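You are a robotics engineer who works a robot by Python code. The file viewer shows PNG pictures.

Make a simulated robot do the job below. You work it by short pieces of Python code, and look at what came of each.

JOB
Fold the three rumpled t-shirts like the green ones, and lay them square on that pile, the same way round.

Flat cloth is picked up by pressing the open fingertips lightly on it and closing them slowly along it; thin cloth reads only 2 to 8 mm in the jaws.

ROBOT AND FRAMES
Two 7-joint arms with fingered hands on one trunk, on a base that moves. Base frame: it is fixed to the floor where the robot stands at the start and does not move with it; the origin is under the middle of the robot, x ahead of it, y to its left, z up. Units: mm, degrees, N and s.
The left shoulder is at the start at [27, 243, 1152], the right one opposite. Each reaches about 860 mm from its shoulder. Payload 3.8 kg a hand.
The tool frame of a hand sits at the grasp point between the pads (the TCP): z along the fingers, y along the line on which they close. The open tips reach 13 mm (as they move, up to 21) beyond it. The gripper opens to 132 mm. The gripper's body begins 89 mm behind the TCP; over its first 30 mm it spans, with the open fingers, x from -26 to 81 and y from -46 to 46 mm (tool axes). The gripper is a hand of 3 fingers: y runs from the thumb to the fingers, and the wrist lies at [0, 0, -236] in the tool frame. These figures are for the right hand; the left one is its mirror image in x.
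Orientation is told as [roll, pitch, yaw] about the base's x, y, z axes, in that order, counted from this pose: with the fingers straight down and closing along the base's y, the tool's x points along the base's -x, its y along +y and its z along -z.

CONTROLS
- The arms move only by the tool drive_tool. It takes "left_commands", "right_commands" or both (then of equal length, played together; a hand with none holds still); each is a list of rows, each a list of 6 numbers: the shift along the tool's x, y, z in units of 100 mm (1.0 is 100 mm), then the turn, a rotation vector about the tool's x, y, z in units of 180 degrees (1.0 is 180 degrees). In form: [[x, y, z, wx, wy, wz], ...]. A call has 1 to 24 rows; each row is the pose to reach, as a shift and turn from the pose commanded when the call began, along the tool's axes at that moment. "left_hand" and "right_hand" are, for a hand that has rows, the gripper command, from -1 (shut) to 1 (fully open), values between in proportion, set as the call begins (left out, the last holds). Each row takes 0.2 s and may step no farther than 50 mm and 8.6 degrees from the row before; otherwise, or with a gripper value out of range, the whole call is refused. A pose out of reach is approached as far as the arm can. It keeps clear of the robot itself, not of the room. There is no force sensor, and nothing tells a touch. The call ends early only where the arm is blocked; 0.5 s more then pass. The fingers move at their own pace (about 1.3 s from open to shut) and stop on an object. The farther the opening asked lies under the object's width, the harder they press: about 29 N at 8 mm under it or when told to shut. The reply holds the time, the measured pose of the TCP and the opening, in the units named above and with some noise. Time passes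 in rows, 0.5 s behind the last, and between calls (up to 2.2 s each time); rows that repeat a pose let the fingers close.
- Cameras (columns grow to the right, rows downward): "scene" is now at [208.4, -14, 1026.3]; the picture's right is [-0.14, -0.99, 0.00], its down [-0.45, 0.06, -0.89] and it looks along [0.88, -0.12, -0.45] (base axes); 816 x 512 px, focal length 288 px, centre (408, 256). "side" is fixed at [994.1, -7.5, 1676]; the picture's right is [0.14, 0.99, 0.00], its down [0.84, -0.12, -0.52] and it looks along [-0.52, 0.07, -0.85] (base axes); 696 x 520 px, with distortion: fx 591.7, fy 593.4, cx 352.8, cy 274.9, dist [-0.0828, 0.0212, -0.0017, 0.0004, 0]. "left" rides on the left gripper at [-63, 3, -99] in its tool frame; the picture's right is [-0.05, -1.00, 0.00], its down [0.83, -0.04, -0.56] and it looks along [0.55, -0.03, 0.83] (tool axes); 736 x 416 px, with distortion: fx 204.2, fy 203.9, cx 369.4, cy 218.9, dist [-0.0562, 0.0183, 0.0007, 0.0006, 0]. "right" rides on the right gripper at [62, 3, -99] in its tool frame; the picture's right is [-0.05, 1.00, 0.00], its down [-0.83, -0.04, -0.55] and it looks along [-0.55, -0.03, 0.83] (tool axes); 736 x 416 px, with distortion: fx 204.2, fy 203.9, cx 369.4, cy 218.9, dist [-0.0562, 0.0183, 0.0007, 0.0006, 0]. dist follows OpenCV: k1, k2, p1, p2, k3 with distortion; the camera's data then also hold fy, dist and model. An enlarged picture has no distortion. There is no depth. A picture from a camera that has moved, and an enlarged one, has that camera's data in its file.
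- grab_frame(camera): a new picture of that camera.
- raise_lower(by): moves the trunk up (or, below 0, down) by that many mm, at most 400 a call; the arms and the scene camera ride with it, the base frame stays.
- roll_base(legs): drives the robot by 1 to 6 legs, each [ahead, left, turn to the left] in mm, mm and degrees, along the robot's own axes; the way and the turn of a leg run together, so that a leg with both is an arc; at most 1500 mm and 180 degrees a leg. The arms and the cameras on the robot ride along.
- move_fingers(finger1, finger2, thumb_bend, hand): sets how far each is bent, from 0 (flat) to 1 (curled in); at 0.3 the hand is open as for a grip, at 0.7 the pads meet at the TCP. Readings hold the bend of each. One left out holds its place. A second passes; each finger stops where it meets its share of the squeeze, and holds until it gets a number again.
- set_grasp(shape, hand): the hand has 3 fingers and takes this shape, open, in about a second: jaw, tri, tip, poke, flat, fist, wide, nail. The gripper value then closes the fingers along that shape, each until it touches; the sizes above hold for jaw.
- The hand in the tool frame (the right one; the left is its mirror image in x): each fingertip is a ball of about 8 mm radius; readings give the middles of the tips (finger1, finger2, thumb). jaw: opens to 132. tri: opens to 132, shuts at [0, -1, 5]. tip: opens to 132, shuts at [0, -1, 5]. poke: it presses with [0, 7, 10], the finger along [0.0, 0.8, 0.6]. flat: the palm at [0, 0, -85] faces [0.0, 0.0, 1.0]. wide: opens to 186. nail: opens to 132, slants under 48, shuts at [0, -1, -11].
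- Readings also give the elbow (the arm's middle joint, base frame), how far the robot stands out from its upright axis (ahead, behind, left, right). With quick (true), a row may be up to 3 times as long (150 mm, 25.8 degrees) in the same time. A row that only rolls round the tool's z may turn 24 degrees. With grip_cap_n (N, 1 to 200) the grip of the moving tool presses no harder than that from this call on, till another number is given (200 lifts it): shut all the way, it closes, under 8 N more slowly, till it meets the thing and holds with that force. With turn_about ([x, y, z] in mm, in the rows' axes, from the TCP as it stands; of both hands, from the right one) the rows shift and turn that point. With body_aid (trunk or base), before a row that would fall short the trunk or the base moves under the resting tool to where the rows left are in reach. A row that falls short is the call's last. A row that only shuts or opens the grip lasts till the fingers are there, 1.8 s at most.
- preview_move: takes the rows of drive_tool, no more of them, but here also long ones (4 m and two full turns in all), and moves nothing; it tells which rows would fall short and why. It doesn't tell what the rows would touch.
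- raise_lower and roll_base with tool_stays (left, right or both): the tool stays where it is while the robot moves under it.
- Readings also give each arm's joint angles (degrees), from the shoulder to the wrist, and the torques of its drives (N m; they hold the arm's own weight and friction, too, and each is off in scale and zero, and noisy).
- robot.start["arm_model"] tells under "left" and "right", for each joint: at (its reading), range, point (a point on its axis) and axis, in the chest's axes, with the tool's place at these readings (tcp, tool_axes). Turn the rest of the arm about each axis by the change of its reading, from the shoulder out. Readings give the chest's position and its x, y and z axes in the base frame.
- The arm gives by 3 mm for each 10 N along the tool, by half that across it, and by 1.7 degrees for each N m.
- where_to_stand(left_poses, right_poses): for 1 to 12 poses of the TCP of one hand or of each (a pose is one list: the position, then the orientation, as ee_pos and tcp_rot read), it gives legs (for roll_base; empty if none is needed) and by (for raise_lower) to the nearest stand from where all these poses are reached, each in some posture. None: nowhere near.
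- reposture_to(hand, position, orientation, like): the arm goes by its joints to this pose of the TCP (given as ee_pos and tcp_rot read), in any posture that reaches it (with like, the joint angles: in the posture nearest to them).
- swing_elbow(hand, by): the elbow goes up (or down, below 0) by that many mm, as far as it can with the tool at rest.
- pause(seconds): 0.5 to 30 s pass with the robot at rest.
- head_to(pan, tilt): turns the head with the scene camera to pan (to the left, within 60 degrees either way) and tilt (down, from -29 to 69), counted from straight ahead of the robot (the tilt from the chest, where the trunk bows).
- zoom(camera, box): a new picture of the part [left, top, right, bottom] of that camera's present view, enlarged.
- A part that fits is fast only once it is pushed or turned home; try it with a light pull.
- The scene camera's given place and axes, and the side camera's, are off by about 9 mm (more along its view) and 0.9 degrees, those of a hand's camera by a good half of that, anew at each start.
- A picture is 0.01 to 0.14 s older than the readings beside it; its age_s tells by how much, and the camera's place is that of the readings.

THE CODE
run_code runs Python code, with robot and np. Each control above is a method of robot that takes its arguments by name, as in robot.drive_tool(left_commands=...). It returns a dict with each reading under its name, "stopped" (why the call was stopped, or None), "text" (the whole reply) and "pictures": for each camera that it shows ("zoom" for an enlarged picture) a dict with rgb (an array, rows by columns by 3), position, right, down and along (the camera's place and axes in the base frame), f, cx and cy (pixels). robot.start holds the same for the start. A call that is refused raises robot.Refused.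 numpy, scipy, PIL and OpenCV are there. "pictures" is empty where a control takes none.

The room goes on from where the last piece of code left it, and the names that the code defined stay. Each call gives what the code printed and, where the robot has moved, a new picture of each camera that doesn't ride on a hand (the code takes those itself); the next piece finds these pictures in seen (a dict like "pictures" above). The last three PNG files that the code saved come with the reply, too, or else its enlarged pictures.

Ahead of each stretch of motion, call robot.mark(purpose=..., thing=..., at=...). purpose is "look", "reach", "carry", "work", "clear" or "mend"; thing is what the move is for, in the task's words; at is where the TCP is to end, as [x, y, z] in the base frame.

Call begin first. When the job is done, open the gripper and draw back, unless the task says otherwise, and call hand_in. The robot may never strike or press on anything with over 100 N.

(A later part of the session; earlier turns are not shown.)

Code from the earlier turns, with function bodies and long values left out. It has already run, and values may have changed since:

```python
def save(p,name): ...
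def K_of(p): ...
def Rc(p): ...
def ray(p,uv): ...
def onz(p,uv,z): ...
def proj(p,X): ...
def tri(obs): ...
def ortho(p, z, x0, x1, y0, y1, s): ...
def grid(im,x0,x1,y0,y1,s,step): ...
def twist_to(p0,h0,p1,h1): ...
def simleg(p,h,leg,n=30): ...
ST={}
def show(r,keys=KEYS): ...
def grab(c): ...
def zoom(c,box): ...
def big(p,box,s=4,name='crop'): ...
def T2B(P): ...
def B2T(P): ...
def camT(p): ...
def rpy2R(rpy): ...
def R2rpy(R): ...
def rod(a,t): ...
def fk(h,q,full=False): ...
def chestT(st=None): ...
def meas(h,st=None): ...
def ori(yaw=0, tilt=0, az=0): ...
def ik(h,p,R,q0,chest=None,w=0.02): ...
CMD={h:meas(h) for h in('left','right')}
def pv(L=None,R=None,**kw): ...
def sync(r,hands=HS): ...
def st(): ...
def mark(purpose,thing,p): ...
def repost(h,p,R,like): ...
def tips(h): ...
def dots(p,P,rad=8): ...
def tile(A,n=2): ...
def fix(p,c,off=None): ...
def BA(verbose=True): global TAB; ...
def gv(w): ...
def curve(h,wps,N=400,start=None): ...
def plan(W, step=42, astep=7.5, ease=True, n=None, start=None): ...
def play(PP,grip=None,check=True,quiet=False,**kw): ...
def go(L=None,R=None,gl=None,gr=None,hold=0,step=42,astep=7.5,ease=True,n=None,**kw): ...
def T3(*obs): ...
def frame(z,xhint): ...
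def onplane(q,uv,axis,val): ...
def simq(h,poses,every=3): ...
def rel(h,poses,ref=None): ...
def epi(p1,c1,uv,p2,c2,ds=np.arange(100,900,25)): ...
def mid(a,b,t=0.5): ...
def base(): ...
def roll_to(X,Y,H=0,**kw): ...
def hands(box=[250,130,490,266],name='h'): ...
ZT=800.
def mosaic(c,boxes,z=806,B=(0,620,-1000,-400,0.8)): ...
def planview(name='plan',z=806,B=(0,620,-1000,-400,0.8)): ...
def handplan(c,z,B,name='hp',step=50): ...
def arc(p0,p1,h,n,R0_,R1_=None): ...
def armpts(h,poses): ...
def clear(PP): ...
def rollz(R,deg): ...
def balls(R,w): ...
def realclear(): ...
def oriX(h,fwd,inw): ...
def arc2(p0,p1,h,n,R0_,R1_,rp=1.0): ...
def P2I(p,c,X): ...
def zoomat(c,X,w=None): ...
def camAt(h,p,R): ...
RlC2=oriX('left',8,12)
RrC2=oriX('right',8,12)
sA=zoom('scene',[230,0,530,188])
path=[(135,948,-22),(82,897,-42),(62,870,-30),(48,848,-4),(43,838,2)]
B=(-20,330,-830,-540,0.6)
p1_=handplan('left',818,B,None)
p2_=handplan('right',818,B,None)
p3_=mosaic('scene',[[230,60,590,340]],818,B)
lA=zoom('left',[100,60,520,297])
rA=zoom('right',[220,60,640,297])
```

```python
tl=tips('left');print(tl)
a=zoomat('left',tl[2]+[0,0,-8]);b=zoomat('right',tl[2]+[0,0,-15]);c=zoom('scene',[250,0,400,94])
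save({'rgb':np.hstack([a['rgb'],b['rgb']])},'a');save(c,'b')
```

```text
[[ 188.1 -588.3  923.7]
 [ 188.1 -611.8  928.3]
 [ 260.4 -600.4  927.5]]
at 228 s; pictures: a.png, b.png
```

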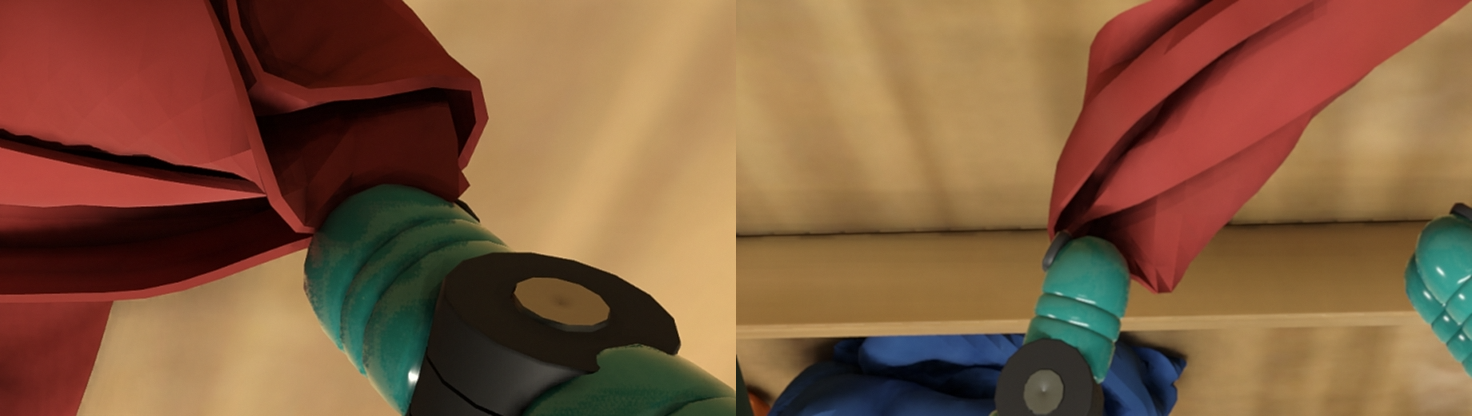

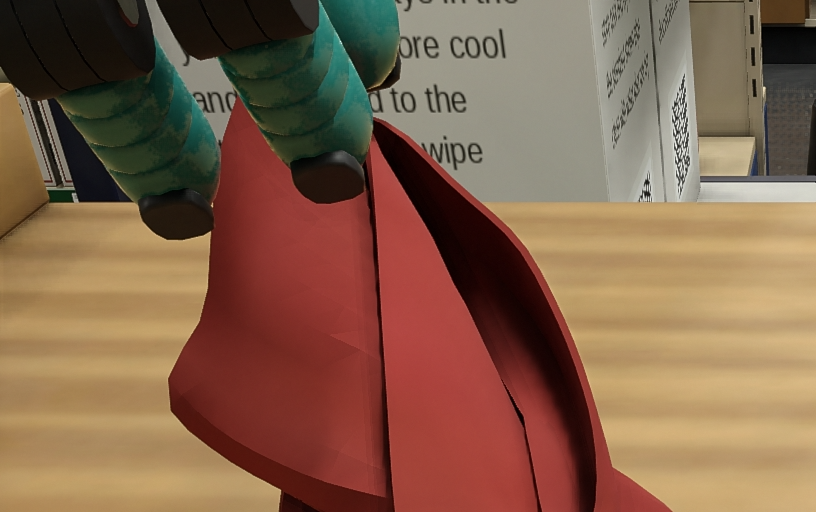

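```python
mark('mend','red t-shirt hem',[455,-610,838])
r=go(L=[([275,-602,945],oriX('left',4,10))],R=[([260,-800,945],oriX('right',4,10))],step=20,quiet=True)
b0=base();r=roll_to(-190,-690,0)
r=go(L=[([415,-606,900],oriX('left',10,10)),([448,-608,842],oriX('left',12,10))],R=[([400,-810,945],ori(180,18,20)),([440,-815,945],ori(180,25,20))],step=18)
lA=grab('left');rA=grab('right');save({'rgb':np.vstack([lA['rgb'],rA['rgb']])},'z2')
```

```text
[]
left [ 369.  -612.1  945.5] err [0. 0. 0.] z [ 0.1 -0.2 -1. ] w 55.5 q [ 124.   47. -114.   84.  -57.   55.   48.]
right [ 353.1 -811.4  946. ] err [0. 0. 0.] z [ 0.1  0.2 -1. ] w 55.3 q [ 120.   54. -109.   90.  -63.   57.   49.]
t 230.8 base [-187.7 -691.8] -0.1 chest [-183.9 -691.8 1154.7] stopped None
left [ 445.8 -606.1  840.5] err [-2.2  1.9 -1.5] z [ 0.2 -0.2 -1. ] w 55.5 q [ 110.   36. -114.   64.  -63.   46.   41.]
right [ 439.8 -816.1  945.3] err [-0.2 -1.1  0.3] z [ 0.4  0.1 -0.9] w 55.3 q [ 115.   52. -105.   86.  -87.   49.  -31.]
t 234.6 base [-187.5 -691.8] -0.1 chest [-183.4 -691.6 1155.2] stopped None
at 235 s; pictures: scene, side, z2.png
```

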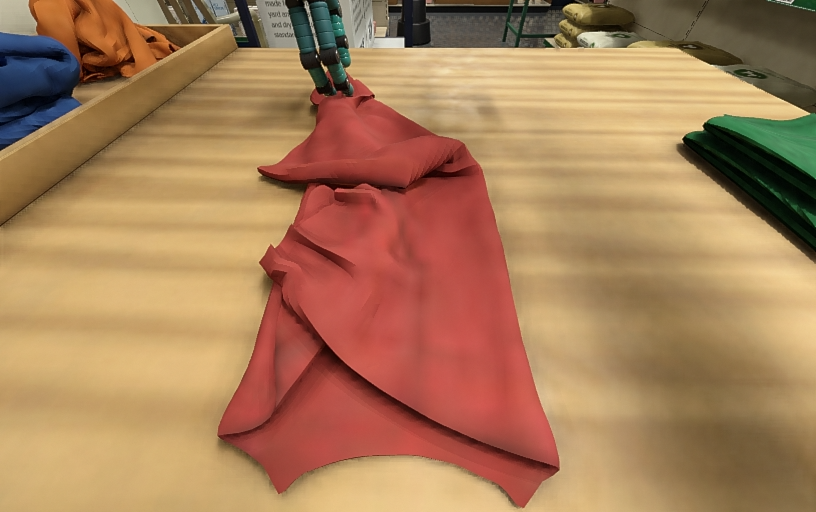

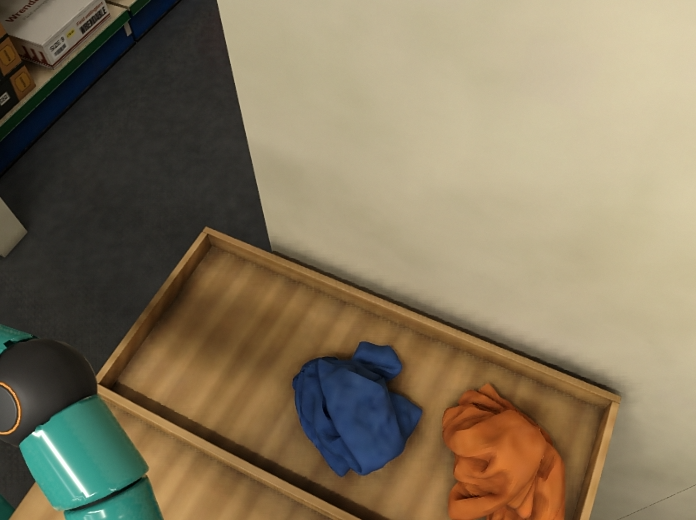

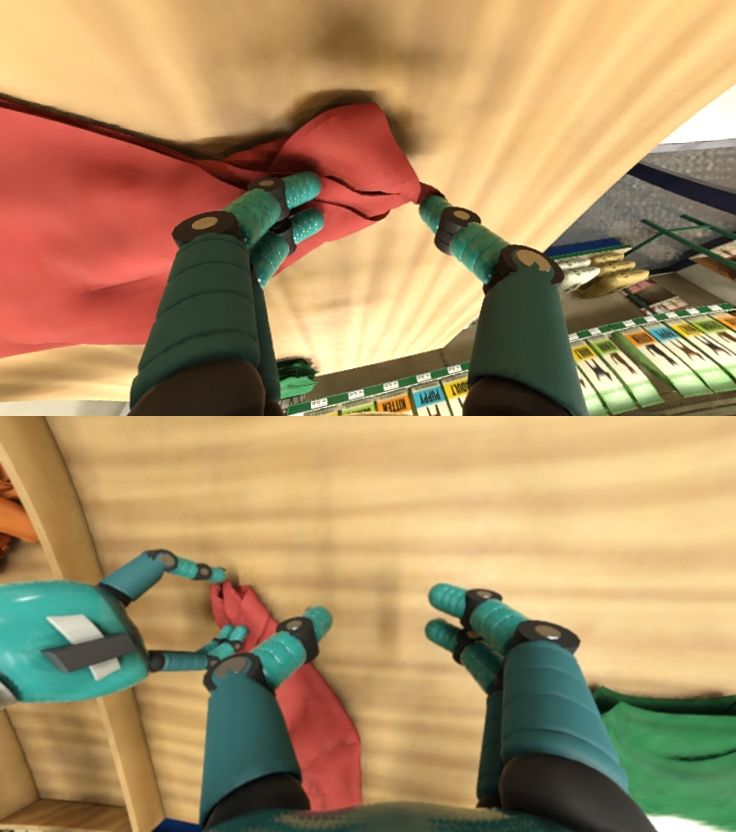

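```python
R_=oriX('left',16,3);bl=balls(R_,56);z=ZT+3+8.5-bl[:2,2].min()-2;print(bl,z,ST['left_bend'])
mark('mend','red t-shirt hem',[452,-608,z])
r=go(L=[([452,-608,z],R_)],step=8,astep=3)
r=robot.move_fingers(thumb_bend=0.3,hand='left');sync(r,());print(ST['left_fingertips'])
lA=grab('left');rA=grab('right');save({'rgb':np.vstack([lA['rgb'],rA['rgb']])},'z2')
```

```text
[[-33.4 -12.2 -14.1]
 [-33.1  11.7 -15.3]
 [ 36.7  -0.2   6.4]] 824.8263690110531 [0.53, 0.53, 0.53]
left [ 450.6 -607.9  829.3] err [-1.4  0.1  4.5] z [ 0.3 -0.1 -1. ] w 55.7 q [ 112.   31. -121.   65.  -70.   43.   52.]
right [ 439.5 -815.6  945.4] err [-0.5 -0.6  0.4] z [ 0.4  0.1 -0.9] w 55.3 q [ 115.   52. -105.   86.  -87.   49.  -30.]
t 235.9 base [-187.6 -691.8] -0.1 chest [-182.2 -692.2 1155.6] stopped None
[[-11.6, 35.3, 4.7], [13.3, 35.1, 5.4], [0.0, -60.0, 6.7]]
at 237 s; pictures: scene, side, z2.png
```

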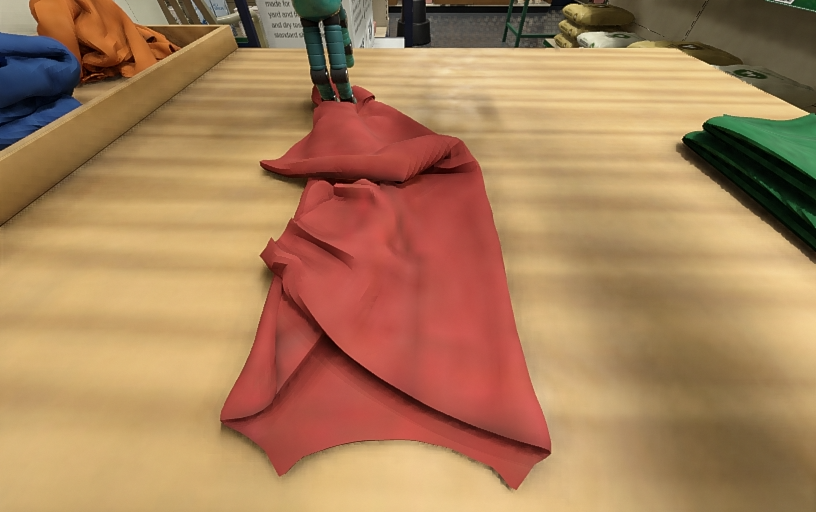

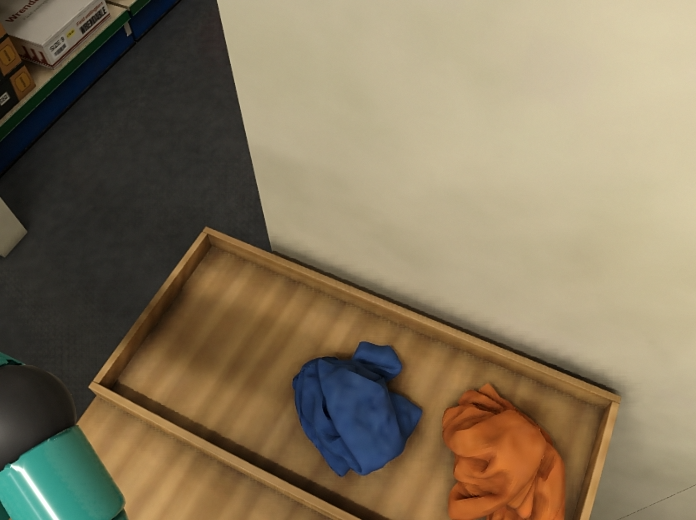

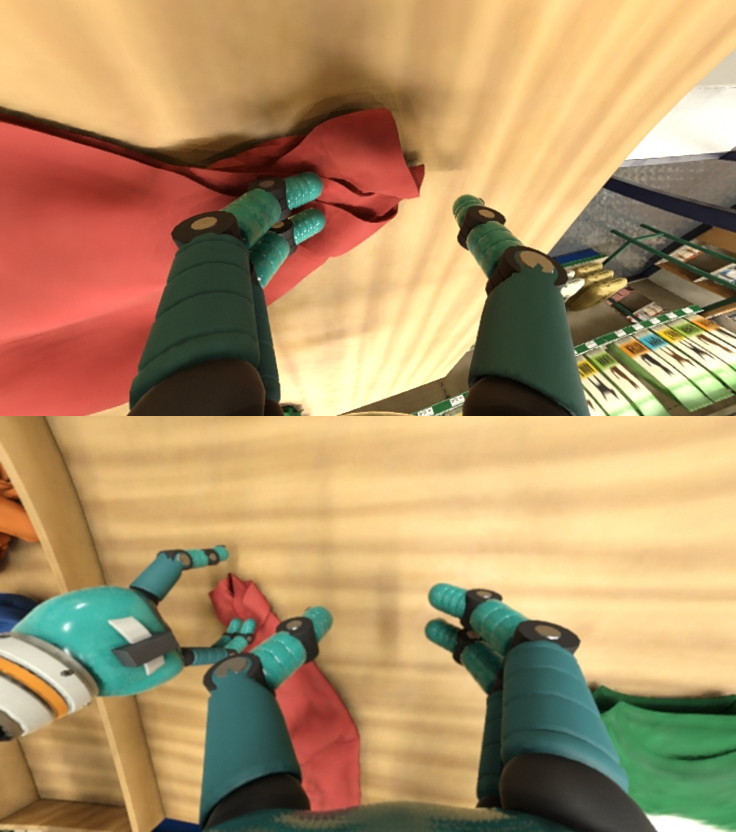

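```python
mark('mend','red t-shirt hem',[280,-560,816])
PP=plan({'left':[([452,-604,875],R_),([455,-540,930],ori(0,25,0))],'right':[([400,-790,945],ori(180,20,30)),([290,-710,940],ori(180,18,50))]});clear(PP)
r=play(PP,{'left':60,'right':60})
B=(100,560,-850,-480,0.7)
p1_=handplan('left',812,B,None);p2_=handplan('right',812,B,None);p3_=mosaic('scene',[[200,50,600,300]],812,B);save({'rgb':np.hstack([p1_,p2_,p3_])},'hp')
lA=zoom('left',[280,150,600,331]);sA=zoom('scene',[230,70,510,246]);save(lA,'z1');save(sA,'z2')
```

```text
arm axis distance [204, 191, 187, 185, 185, 185, 182, 181, 182, 183, 186, 190, 194, 200, 204]
left [ 452.  -538.2  930.5] err [-3.   1.8  0.5] z [ 0.4  0.  -0.9] w 60.1 q [ 123.   48. -120.   85.  -85.   44.  -27.]
right [ 290.5 -709.1  939.4] err [ 0.5  0.9 -0.6] z [ 0.2  0.2 -0.9] w 59.4 q [ 120.   49. -102.  107.  -85.   51.   -8.]
t 241.4 base [-187.5 -691.8] -0.1 chest [-182.4 -691.3 1156. ] stopped None
at 241 s; pictures: scene, side, hp.png, z1.png, z2.png
```

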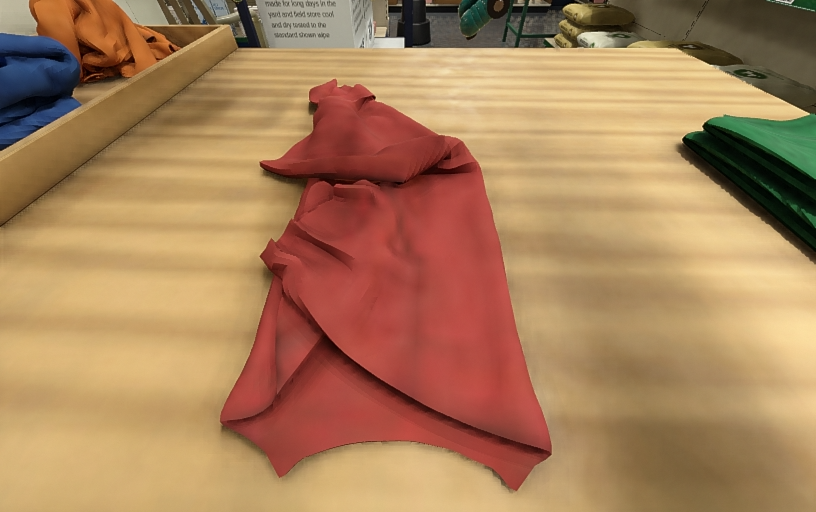

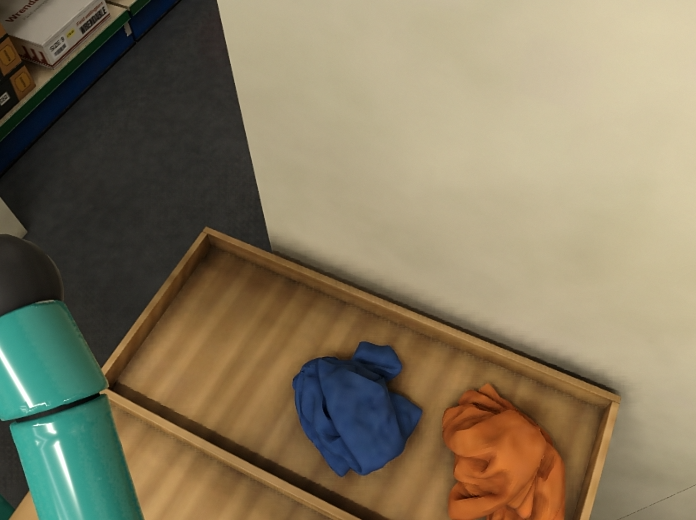

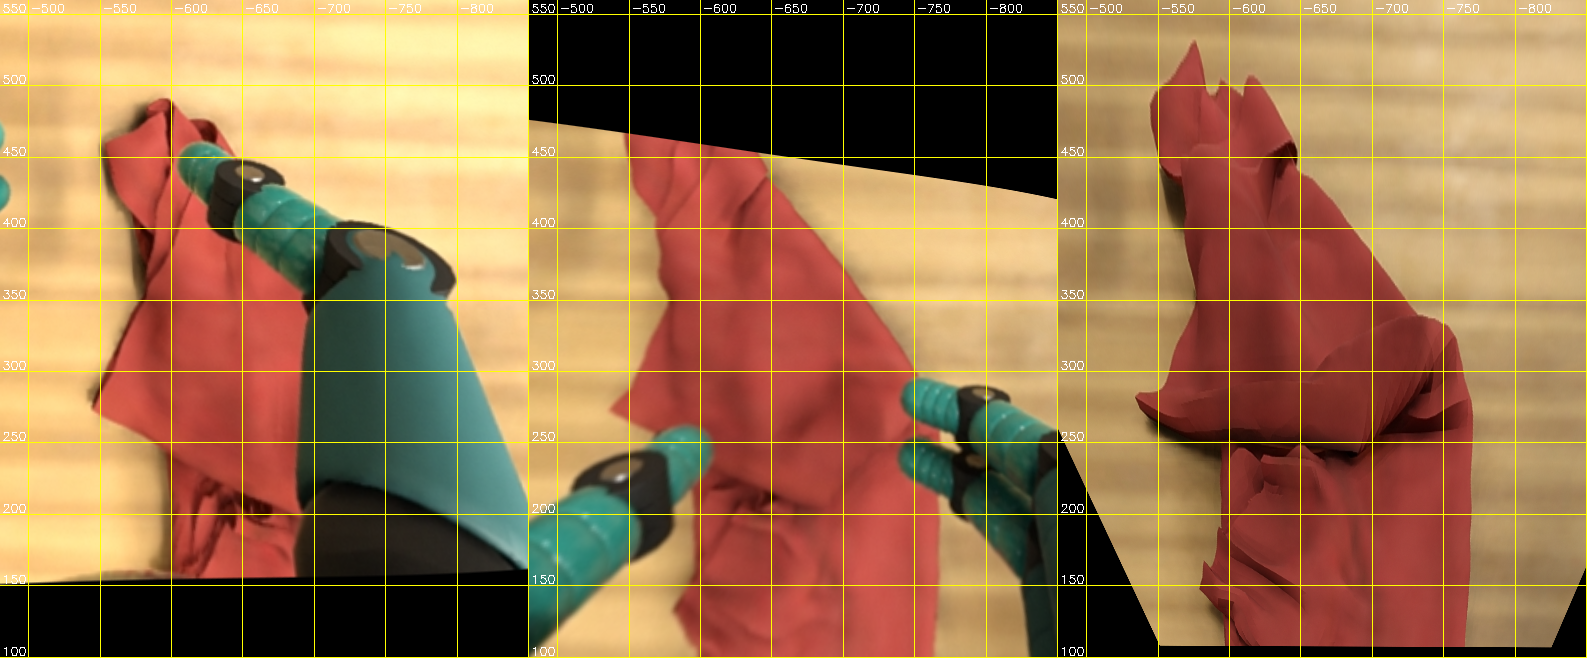

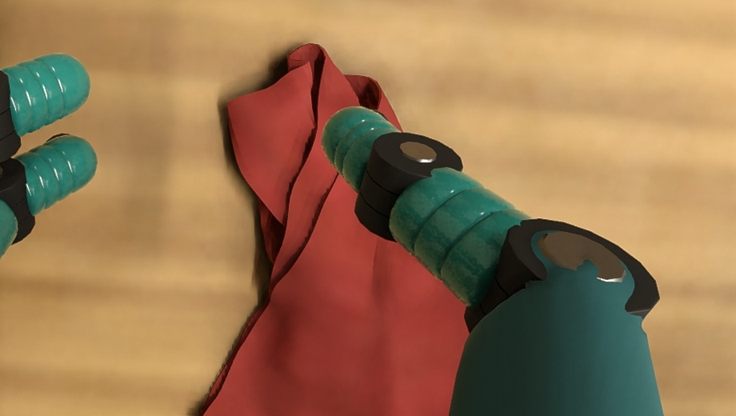

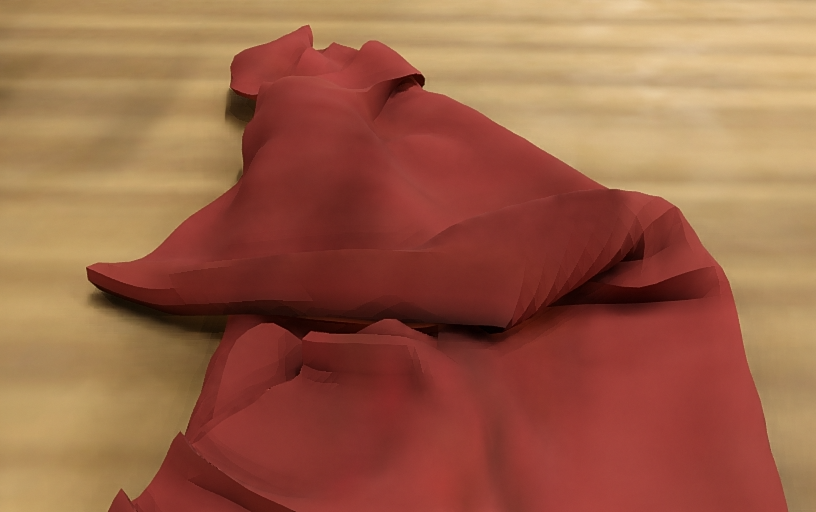

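```python
def zfor(R,w,which,under=0,press=1.0):
    bl=balls(R,w);i={'f':[0,1],'t':[2],'all':[0,1,2]}[which];return ZT+under+8.5-bl[i,2].min()-press
R_=ori(180,4,-90);g=np.array([273,-554,0.]);g[2]=max(zfor(R_,28,'t',0,0),zfor(R_,28,'f',3,1));print(g,balls(R_,28))
PP=plan({'right':[(g+[0,-15,55],ori(180,4,90)),(g,R_)]},step=30);clear({'left':[CMD['left']]*len(PP['right']),'right':PP['right']})
r=play(PP,{'right':28},quiet=True)
a=zoom('right',[250,130,490,266])
r=go(R=[(g+[0,-8,0],None)],gr=0,n=2,hold=3,check=False,grip_cap_n=7)
b=zoom('right',[250,130,490,266]);save({'rgb':np.hstack([a['rgb'],b['rgb']])},'h')
```

```text
[ 273.  -554.   814.1] [[ 12.  -22.3  -3.5]
 [-12.  -22.3  -3.5]
 [  0.   22.7  -5.6]]
arm axis distance [190, 164, 139, 118, 105, 97, 98, 108, 113]
left [ 451.7 -538.5  930.5] err [-3.3  1.5  0.5] z [ 0.4  0.  -0.9] w 60.1 q [ 123.   48. -120.   85.  -85.   44.  -27.]
right [ 271.2 -563.   815.8] err [-1.8 -1.   1.7] z [-0.  -0.1 -1. ] w 0.0 q [ 111.    4. -103.   57.  -73.   70.  -18.]
t 245.0 base [-187.5 -691.8] -0.1 chest [-182.6 -692.7 1156.8] stopped None
at 246 s; pictures: scene, side, h.png
```

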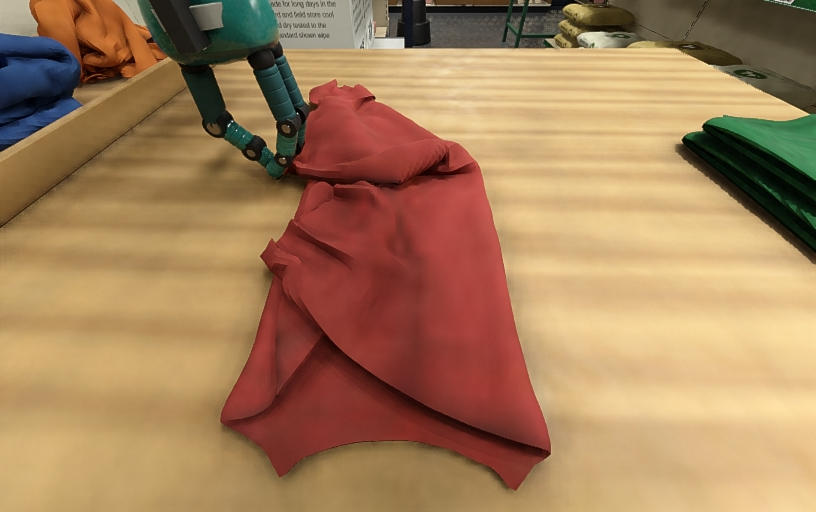

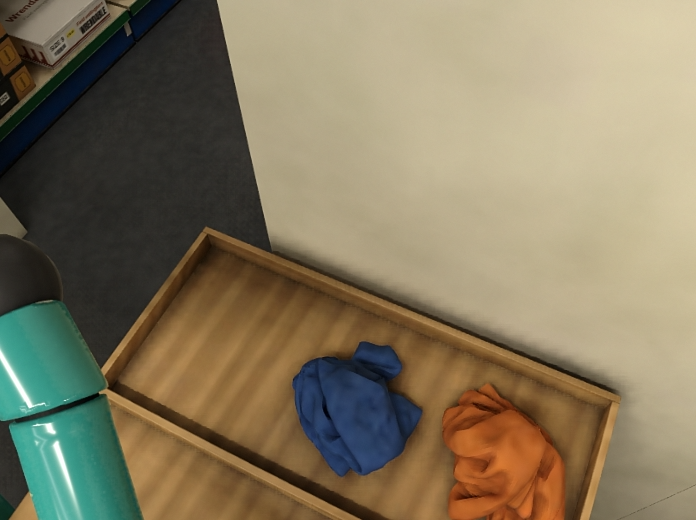

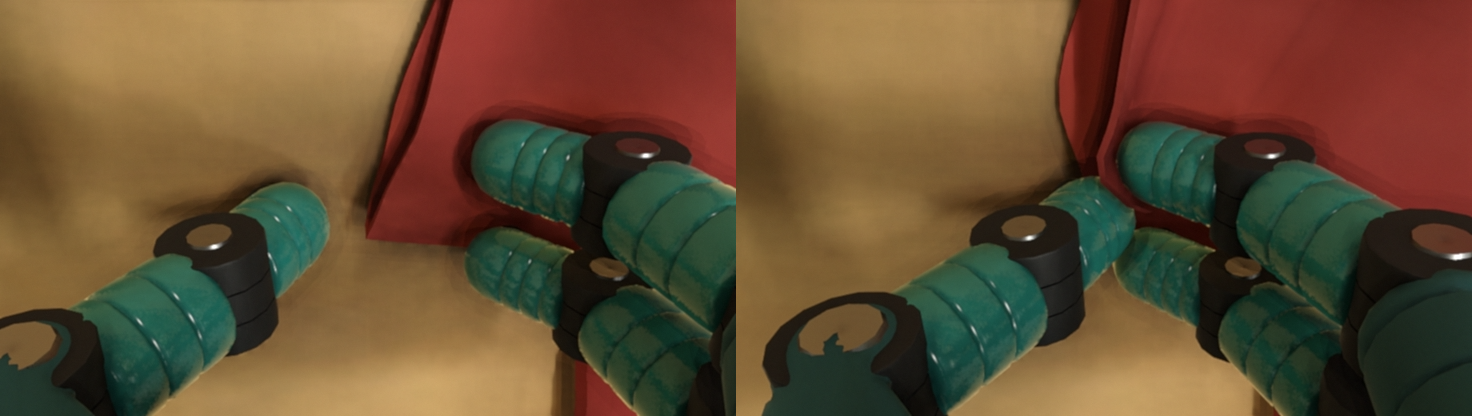

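```python
RrF=ori(180,27,0)
Ra_=arc2(CMD['right'][0],[492,-842,830],115,17,R_,RrF)
mark('mend','red t-shirt hem',[492,-842,830])
r=play({'right':Ra_},{'right':0},grip_cap_n=12)
B=(100,560,-900,-480,0.7)
p1_=handplan('left',812,B,None);p3_=mosaic('scene',[[200,50,600,300]],812,B);save({'rgb':np.hstack([p1_,p3_])},'hp')
lA=zoom('left',[280,150,600,331]);save(lA,'z1')
```

```text
left [ 452.  -538.2  930.8] err [-3.   1.8  0.8] z [ 0.4  0.  -0.9] w 60.1 q [ 123.   48. -120.   85.  -85.   44.  -27.]
right [ 491.9 -842.1  830.5] err [-0.1 -0.1  0.5] z [ 0.5  0.  -0.9] w 0.0 q [ 106.   40. -111.   69.  -96.   42.  -29.]
t 249.8 base [-187.5 -691.8] -0.1 chest [-181.2 -692.7 1155.1] stopped None
at 250 s; pictures: scene, side, hp.png, z1.png
```

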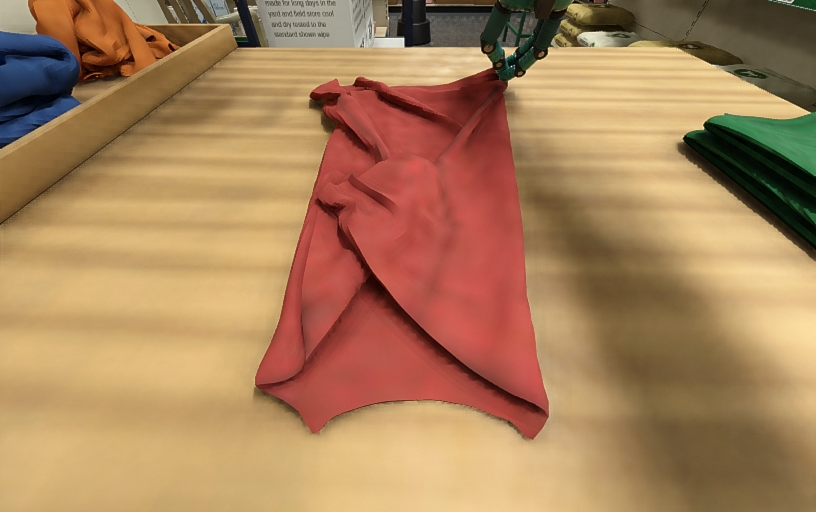

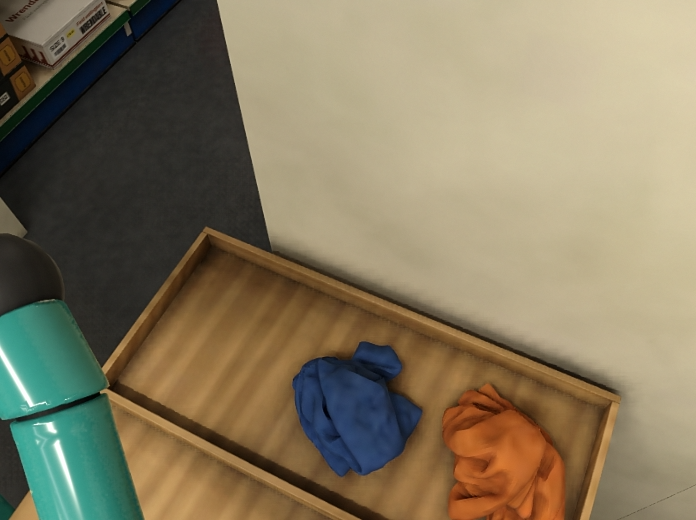

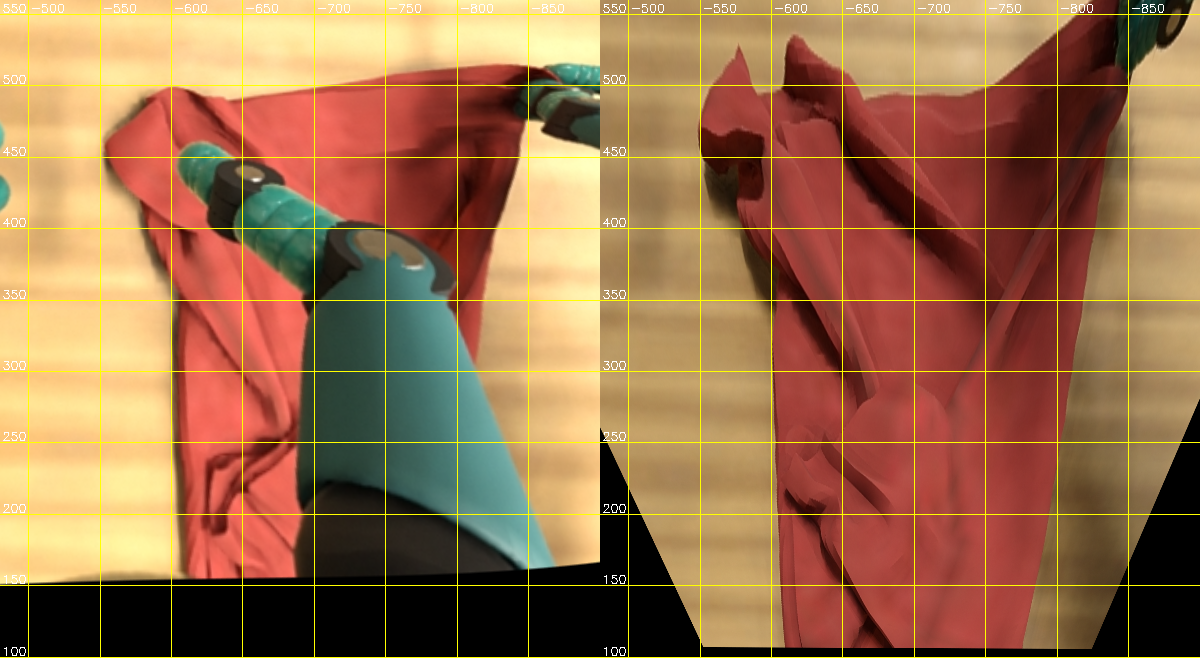

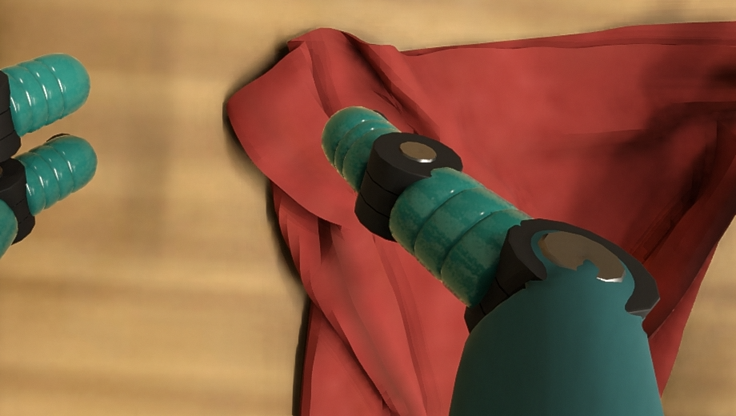

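```python
X0=[445,-585,815]
a=zoomat('left',X0);b=zoomat('right',X0,200);c=zoomat('scene',X0)
save({'rgb':np.hstack([a['rgb'],b['rgb']])},'a');save(c,'b')
```

```text
at 250 s; pictures: a.png, b.png
```

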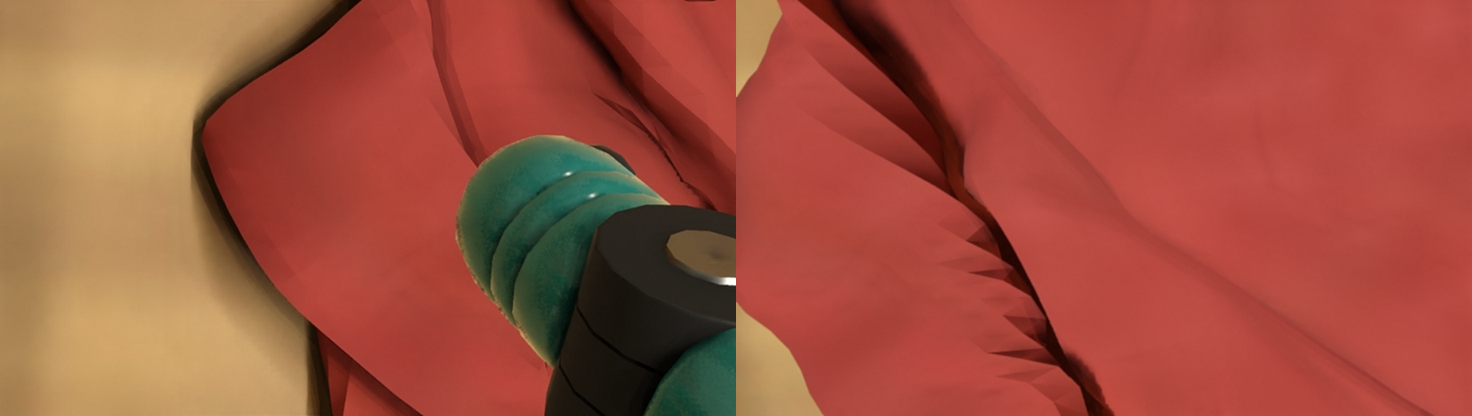

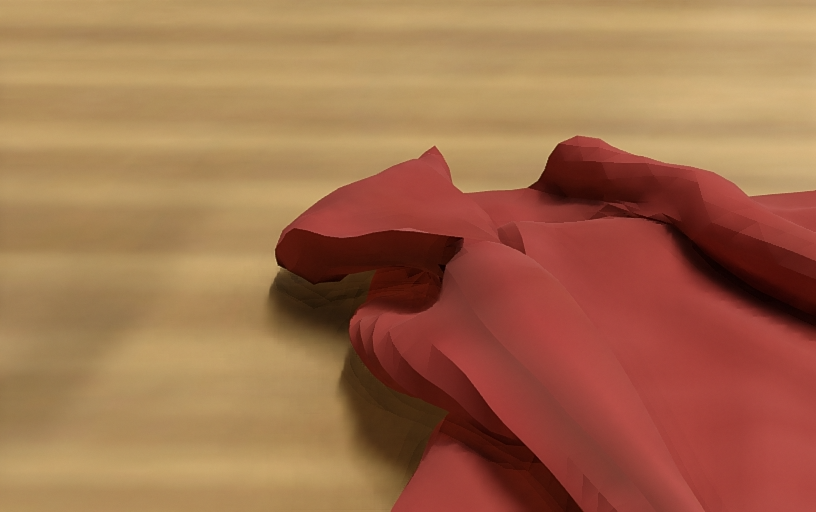

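```python
print(T3((c,'scene',(462,240)),(lA,'left',(340,226))),T3((c,'scene',(283,238)),(a,'left',(205,128))),T3((c,'scene',(435,147)),(lA,'left',(308,45))))
for uv in[(265,272),(310,320),(360,365)]:
    v=onz(fix(a,'left'),uv,822);print(v,P2I(c,'scene',v))
print(onz(fix(a,'left'),[(315,400)],812))
```

```text
(array([ 402.7, -608.9,  834.3]), [5.2, 2.4]) (array([ 458.6, -552.6,  814.4]), [3.8, 4.9]) (array([ 488.1, -588. ,  825.1]), [6.7, 3.7])
[ 432.8 -565.7  822. ] [310.3 245.4]
[ 424.1 -574.8  822. ] [341.9 260.2]
[ 415.9 -584.9  822. ] [379.3 274.6]
[[ 406.3 -578.6  812. ]]
at 250 s; pictures: none, as the robot has not moved
```

```python
R_=ori(43,48,-47);bl=balls(R_,30);g=np.array([421,-603,834.])-4*R_[:,2];print(g+bl)
mark('mend','red t-shirt left hem corner',g)
dirh=np.array([0.68,-0.73,0])
r=go(L=[(g-45*dirh+[0,0,25],R_),(g-18*dirh+[0,0,1],R_),(g,R_)],gl=30,step=18)
a=zoom('left',[250,130,490,266]);c=zoomat('scene',g);save({'rgb':tile([a['rgb'],c['rgb']])},'a')
```

```text
[[ 402.2 -600.5  816.2]
 [ 419.8 -584.1  816.2]
 [ 432.  -614.7  851.8]]
left [ 419.  -601.2  836.6] err [ 0.  -0.4 -0.1] z [ 0.5 -0.5 -0.7] w 30.6 q [  91.   58.  -99.   94. -125.   13.   38.]
right [ 491.8 -841.8  830.4] err [-0.2  0.2  0.4] z [ 0.5  0.  -0.9] w 0.0 q [ 106.   40. -112.   69.  -95.   41.  -29.]
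t 253.4 base [-187.5 -691.8] -0.1 chest [-182.5 -692.5 1154.9] stopped None
at 253 s; pictures: scene, side, a.png
```

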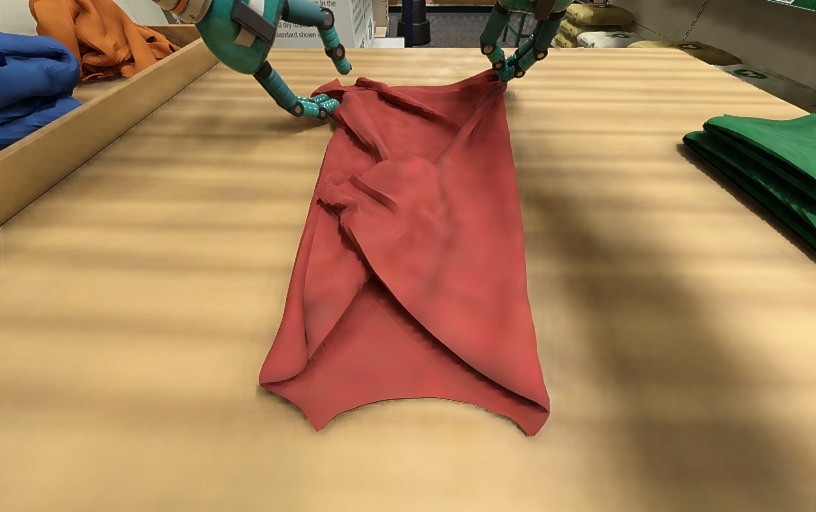

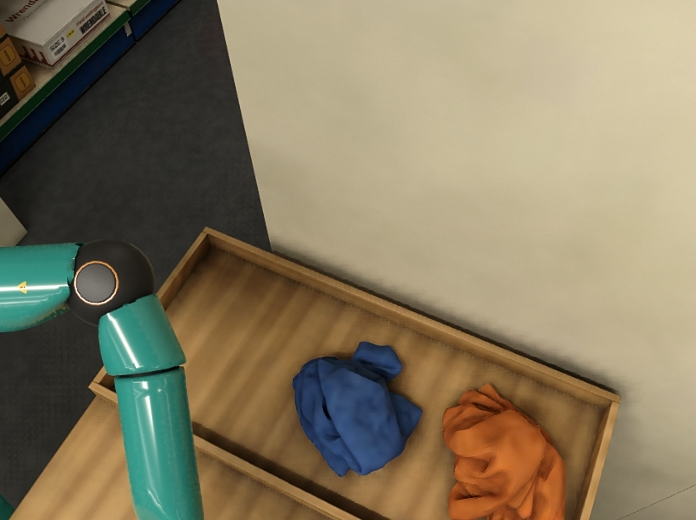

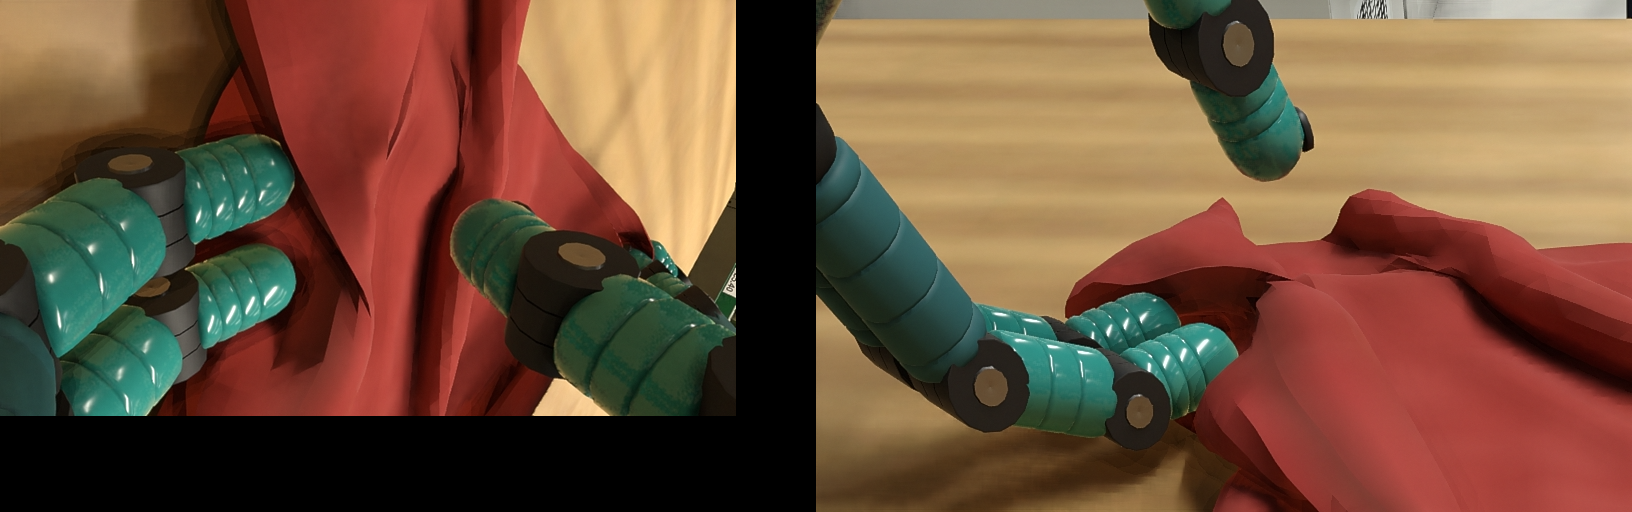

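```python
r=go(L=[(g+[3,5,1],None)],gl=0,n=2,hold=3,check=False,grip_cap_n=7)
a=zoom('left',[250,130,490,266])
RlF=ori(0,30,0)
r=go(L=[([425,-590,870],mid(R_,RlF,.3)),([470,-540,905],RlF)],R=[([488,-842,860],RrF),([475,-842,905],ori(180,30,0))],gl=0,gr=0,step=16,astep=6,grip_cap_n=12)
b=zoom('left',[200,100,540,292]);save({'rgb':np.hstack([a['rgb'],b['rgb']])},'h')
```

```text
left [ 420.9 -593.7  837.4] err [-1.1  2.1 -0.3] z [ 0.5 -0.5 -0.7] w 0.0 q [  92.   58. -101.   93. -123.   12.   37.]
right [ 491.9 -841.9  830.5] err [-0.1  0.1  0.5] z [ 0.5  0.  -0.9] w 0.0 q [ 106.   40. -112.   69.  -95.   41.  -29.]
t 254.9 base [-187.5 -691.8] -0.1 chest [-182.5 -692.5 1154.9] stopped None
left [ 469.5 -540.2  905.2] err [-0.5 -0.2  0.2] z [ 0.5 -0.  -0.9] w 0.0 q [ 122.   45. -125.   84.  -94.   38.  -18.]
right [ 474.9 -840.9  904.4] err [-0.1  1.1 -0.6] z [ 0.5  0.  -0.9] w 0.0 q [ 115.   47. -112.   82. -100.   45.  -21.]
t 258.7 base [-187.6 -691.8] -0.1 chest [-180.9 -692.1 1155.2] stopped None
at 259 s; pictures: scene, side, h.png
```

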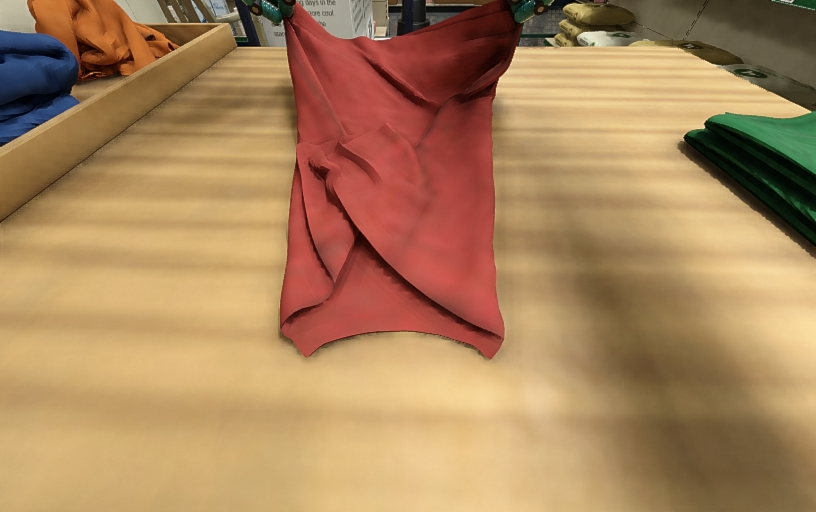

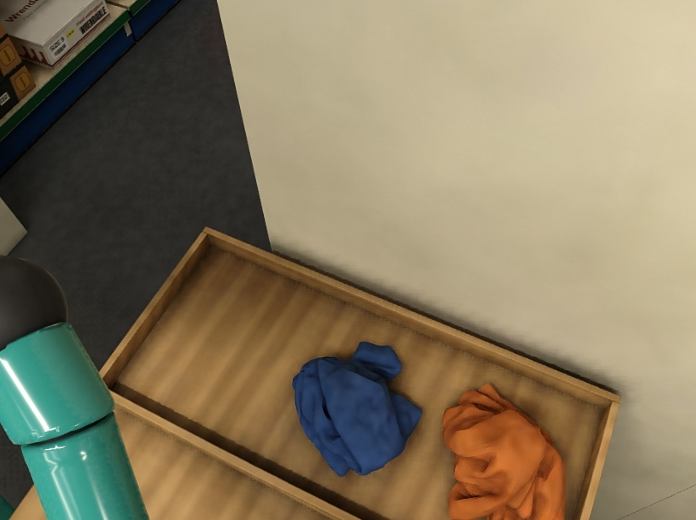

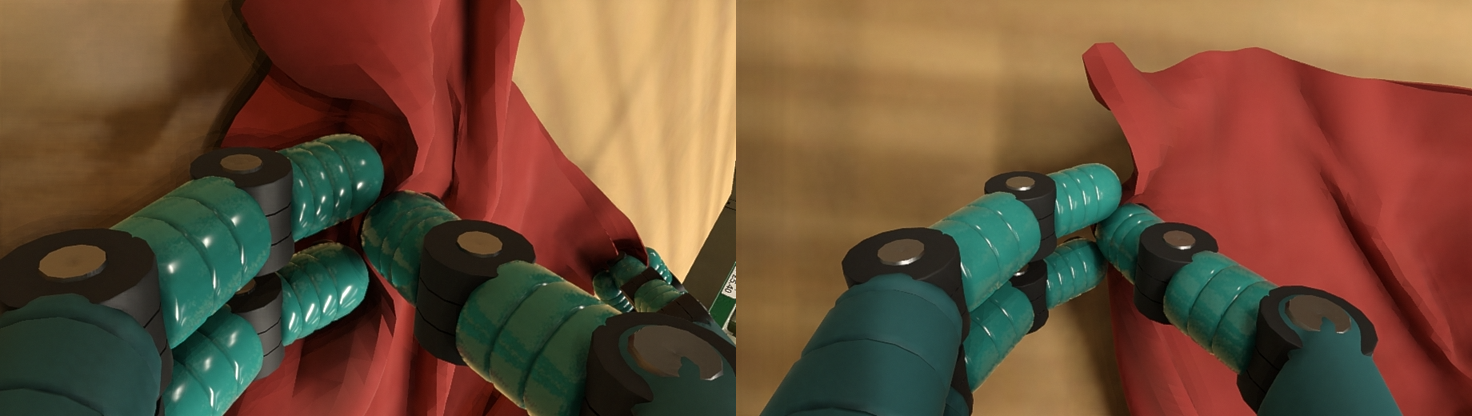

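```python
lA=grab('left');rA=grab('right');save({'rgb':np.vstack([lA['rgb'],rA['rgb']])},'z2')
save(zoom('scene',[250,0,550,188]),'z1');print(onz(fix(seen['scene'],'scene'),[(307,358),(489,360)],805))
save(zoom('left',[300,100,500,213]),'z3')
```

```text
[[  69.6 -632.4  805. ]
 [  68.  -743.4  805. ]]
at 264 s; pictures: z2.png, z1.png, z3.png
```

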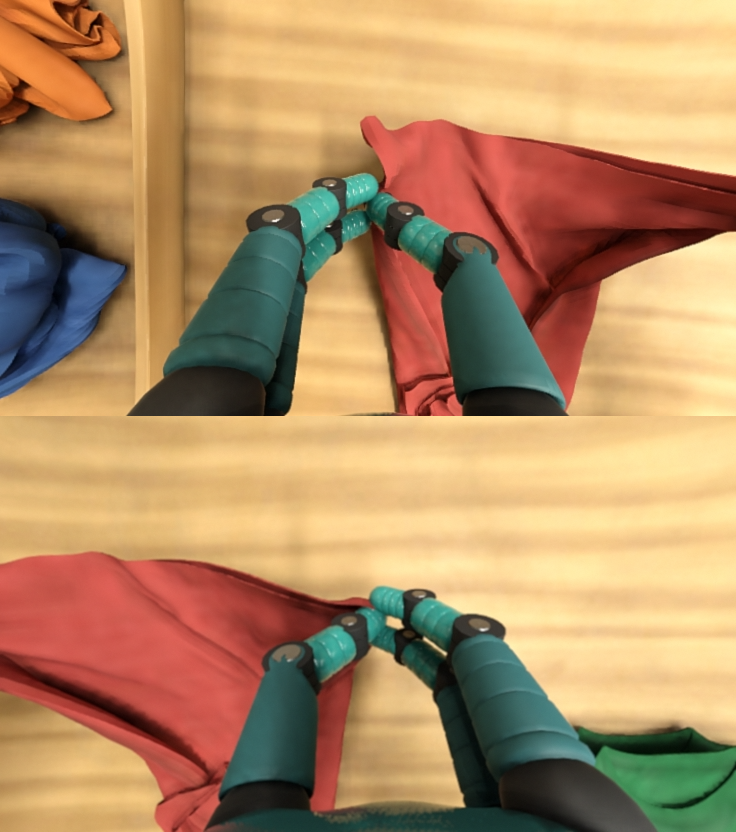

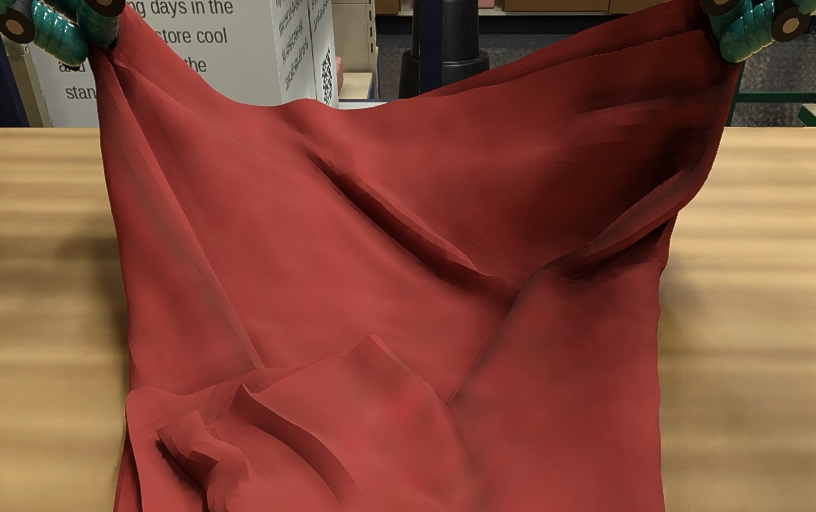

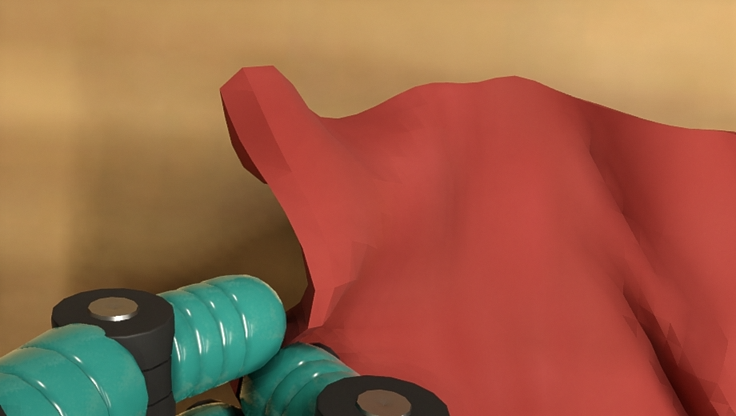

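```python
mark('mend','red t-shirt left hem corner',[462,-532,824])
r=go(L=[([488,-534,872],RlF),([478,-532,845],RlF),([460,-530,824],RlF)],R=[([505,-843,868],ori(180,33,0)),([520,-843,845],ori(180,35,0)),([528,-843,830],ori(180,36,0))],step=12,quiet=True)
r=go(L=[([460,-527,825],None)],gl=30,hold=1,check=False,quiet=True)
r=go(L=[([460,-524,868],None)],step=16)
a=zoom('left',[200,40,560,243]);c=zoom('scene',[230,30,430,155]);save({'rgb':tile([a['rgb'],c['rgb']])},'a')
```

```text
left [ 458.3 -523.3  867.9] err [-1.7  0.7 -0.1] z [ 0.5  0.  -0.9] w 31.4 q [ 116.   47. -122.   87. -104.   37.  -12.]
right [ 527.8 -842.3  829.3] err [-0.2  0.7 -0.7] z [ 0.6  0.  -0.8] w 0.0 q [ 104.   37. -113.   65. -108.   36.  -19.]
t 269.5 base [-187.5 -691.8] -0.1 chest [-182.3 -692.2 1156.2] stopped None
at 270 s; pictures: scene, side, a.png
```

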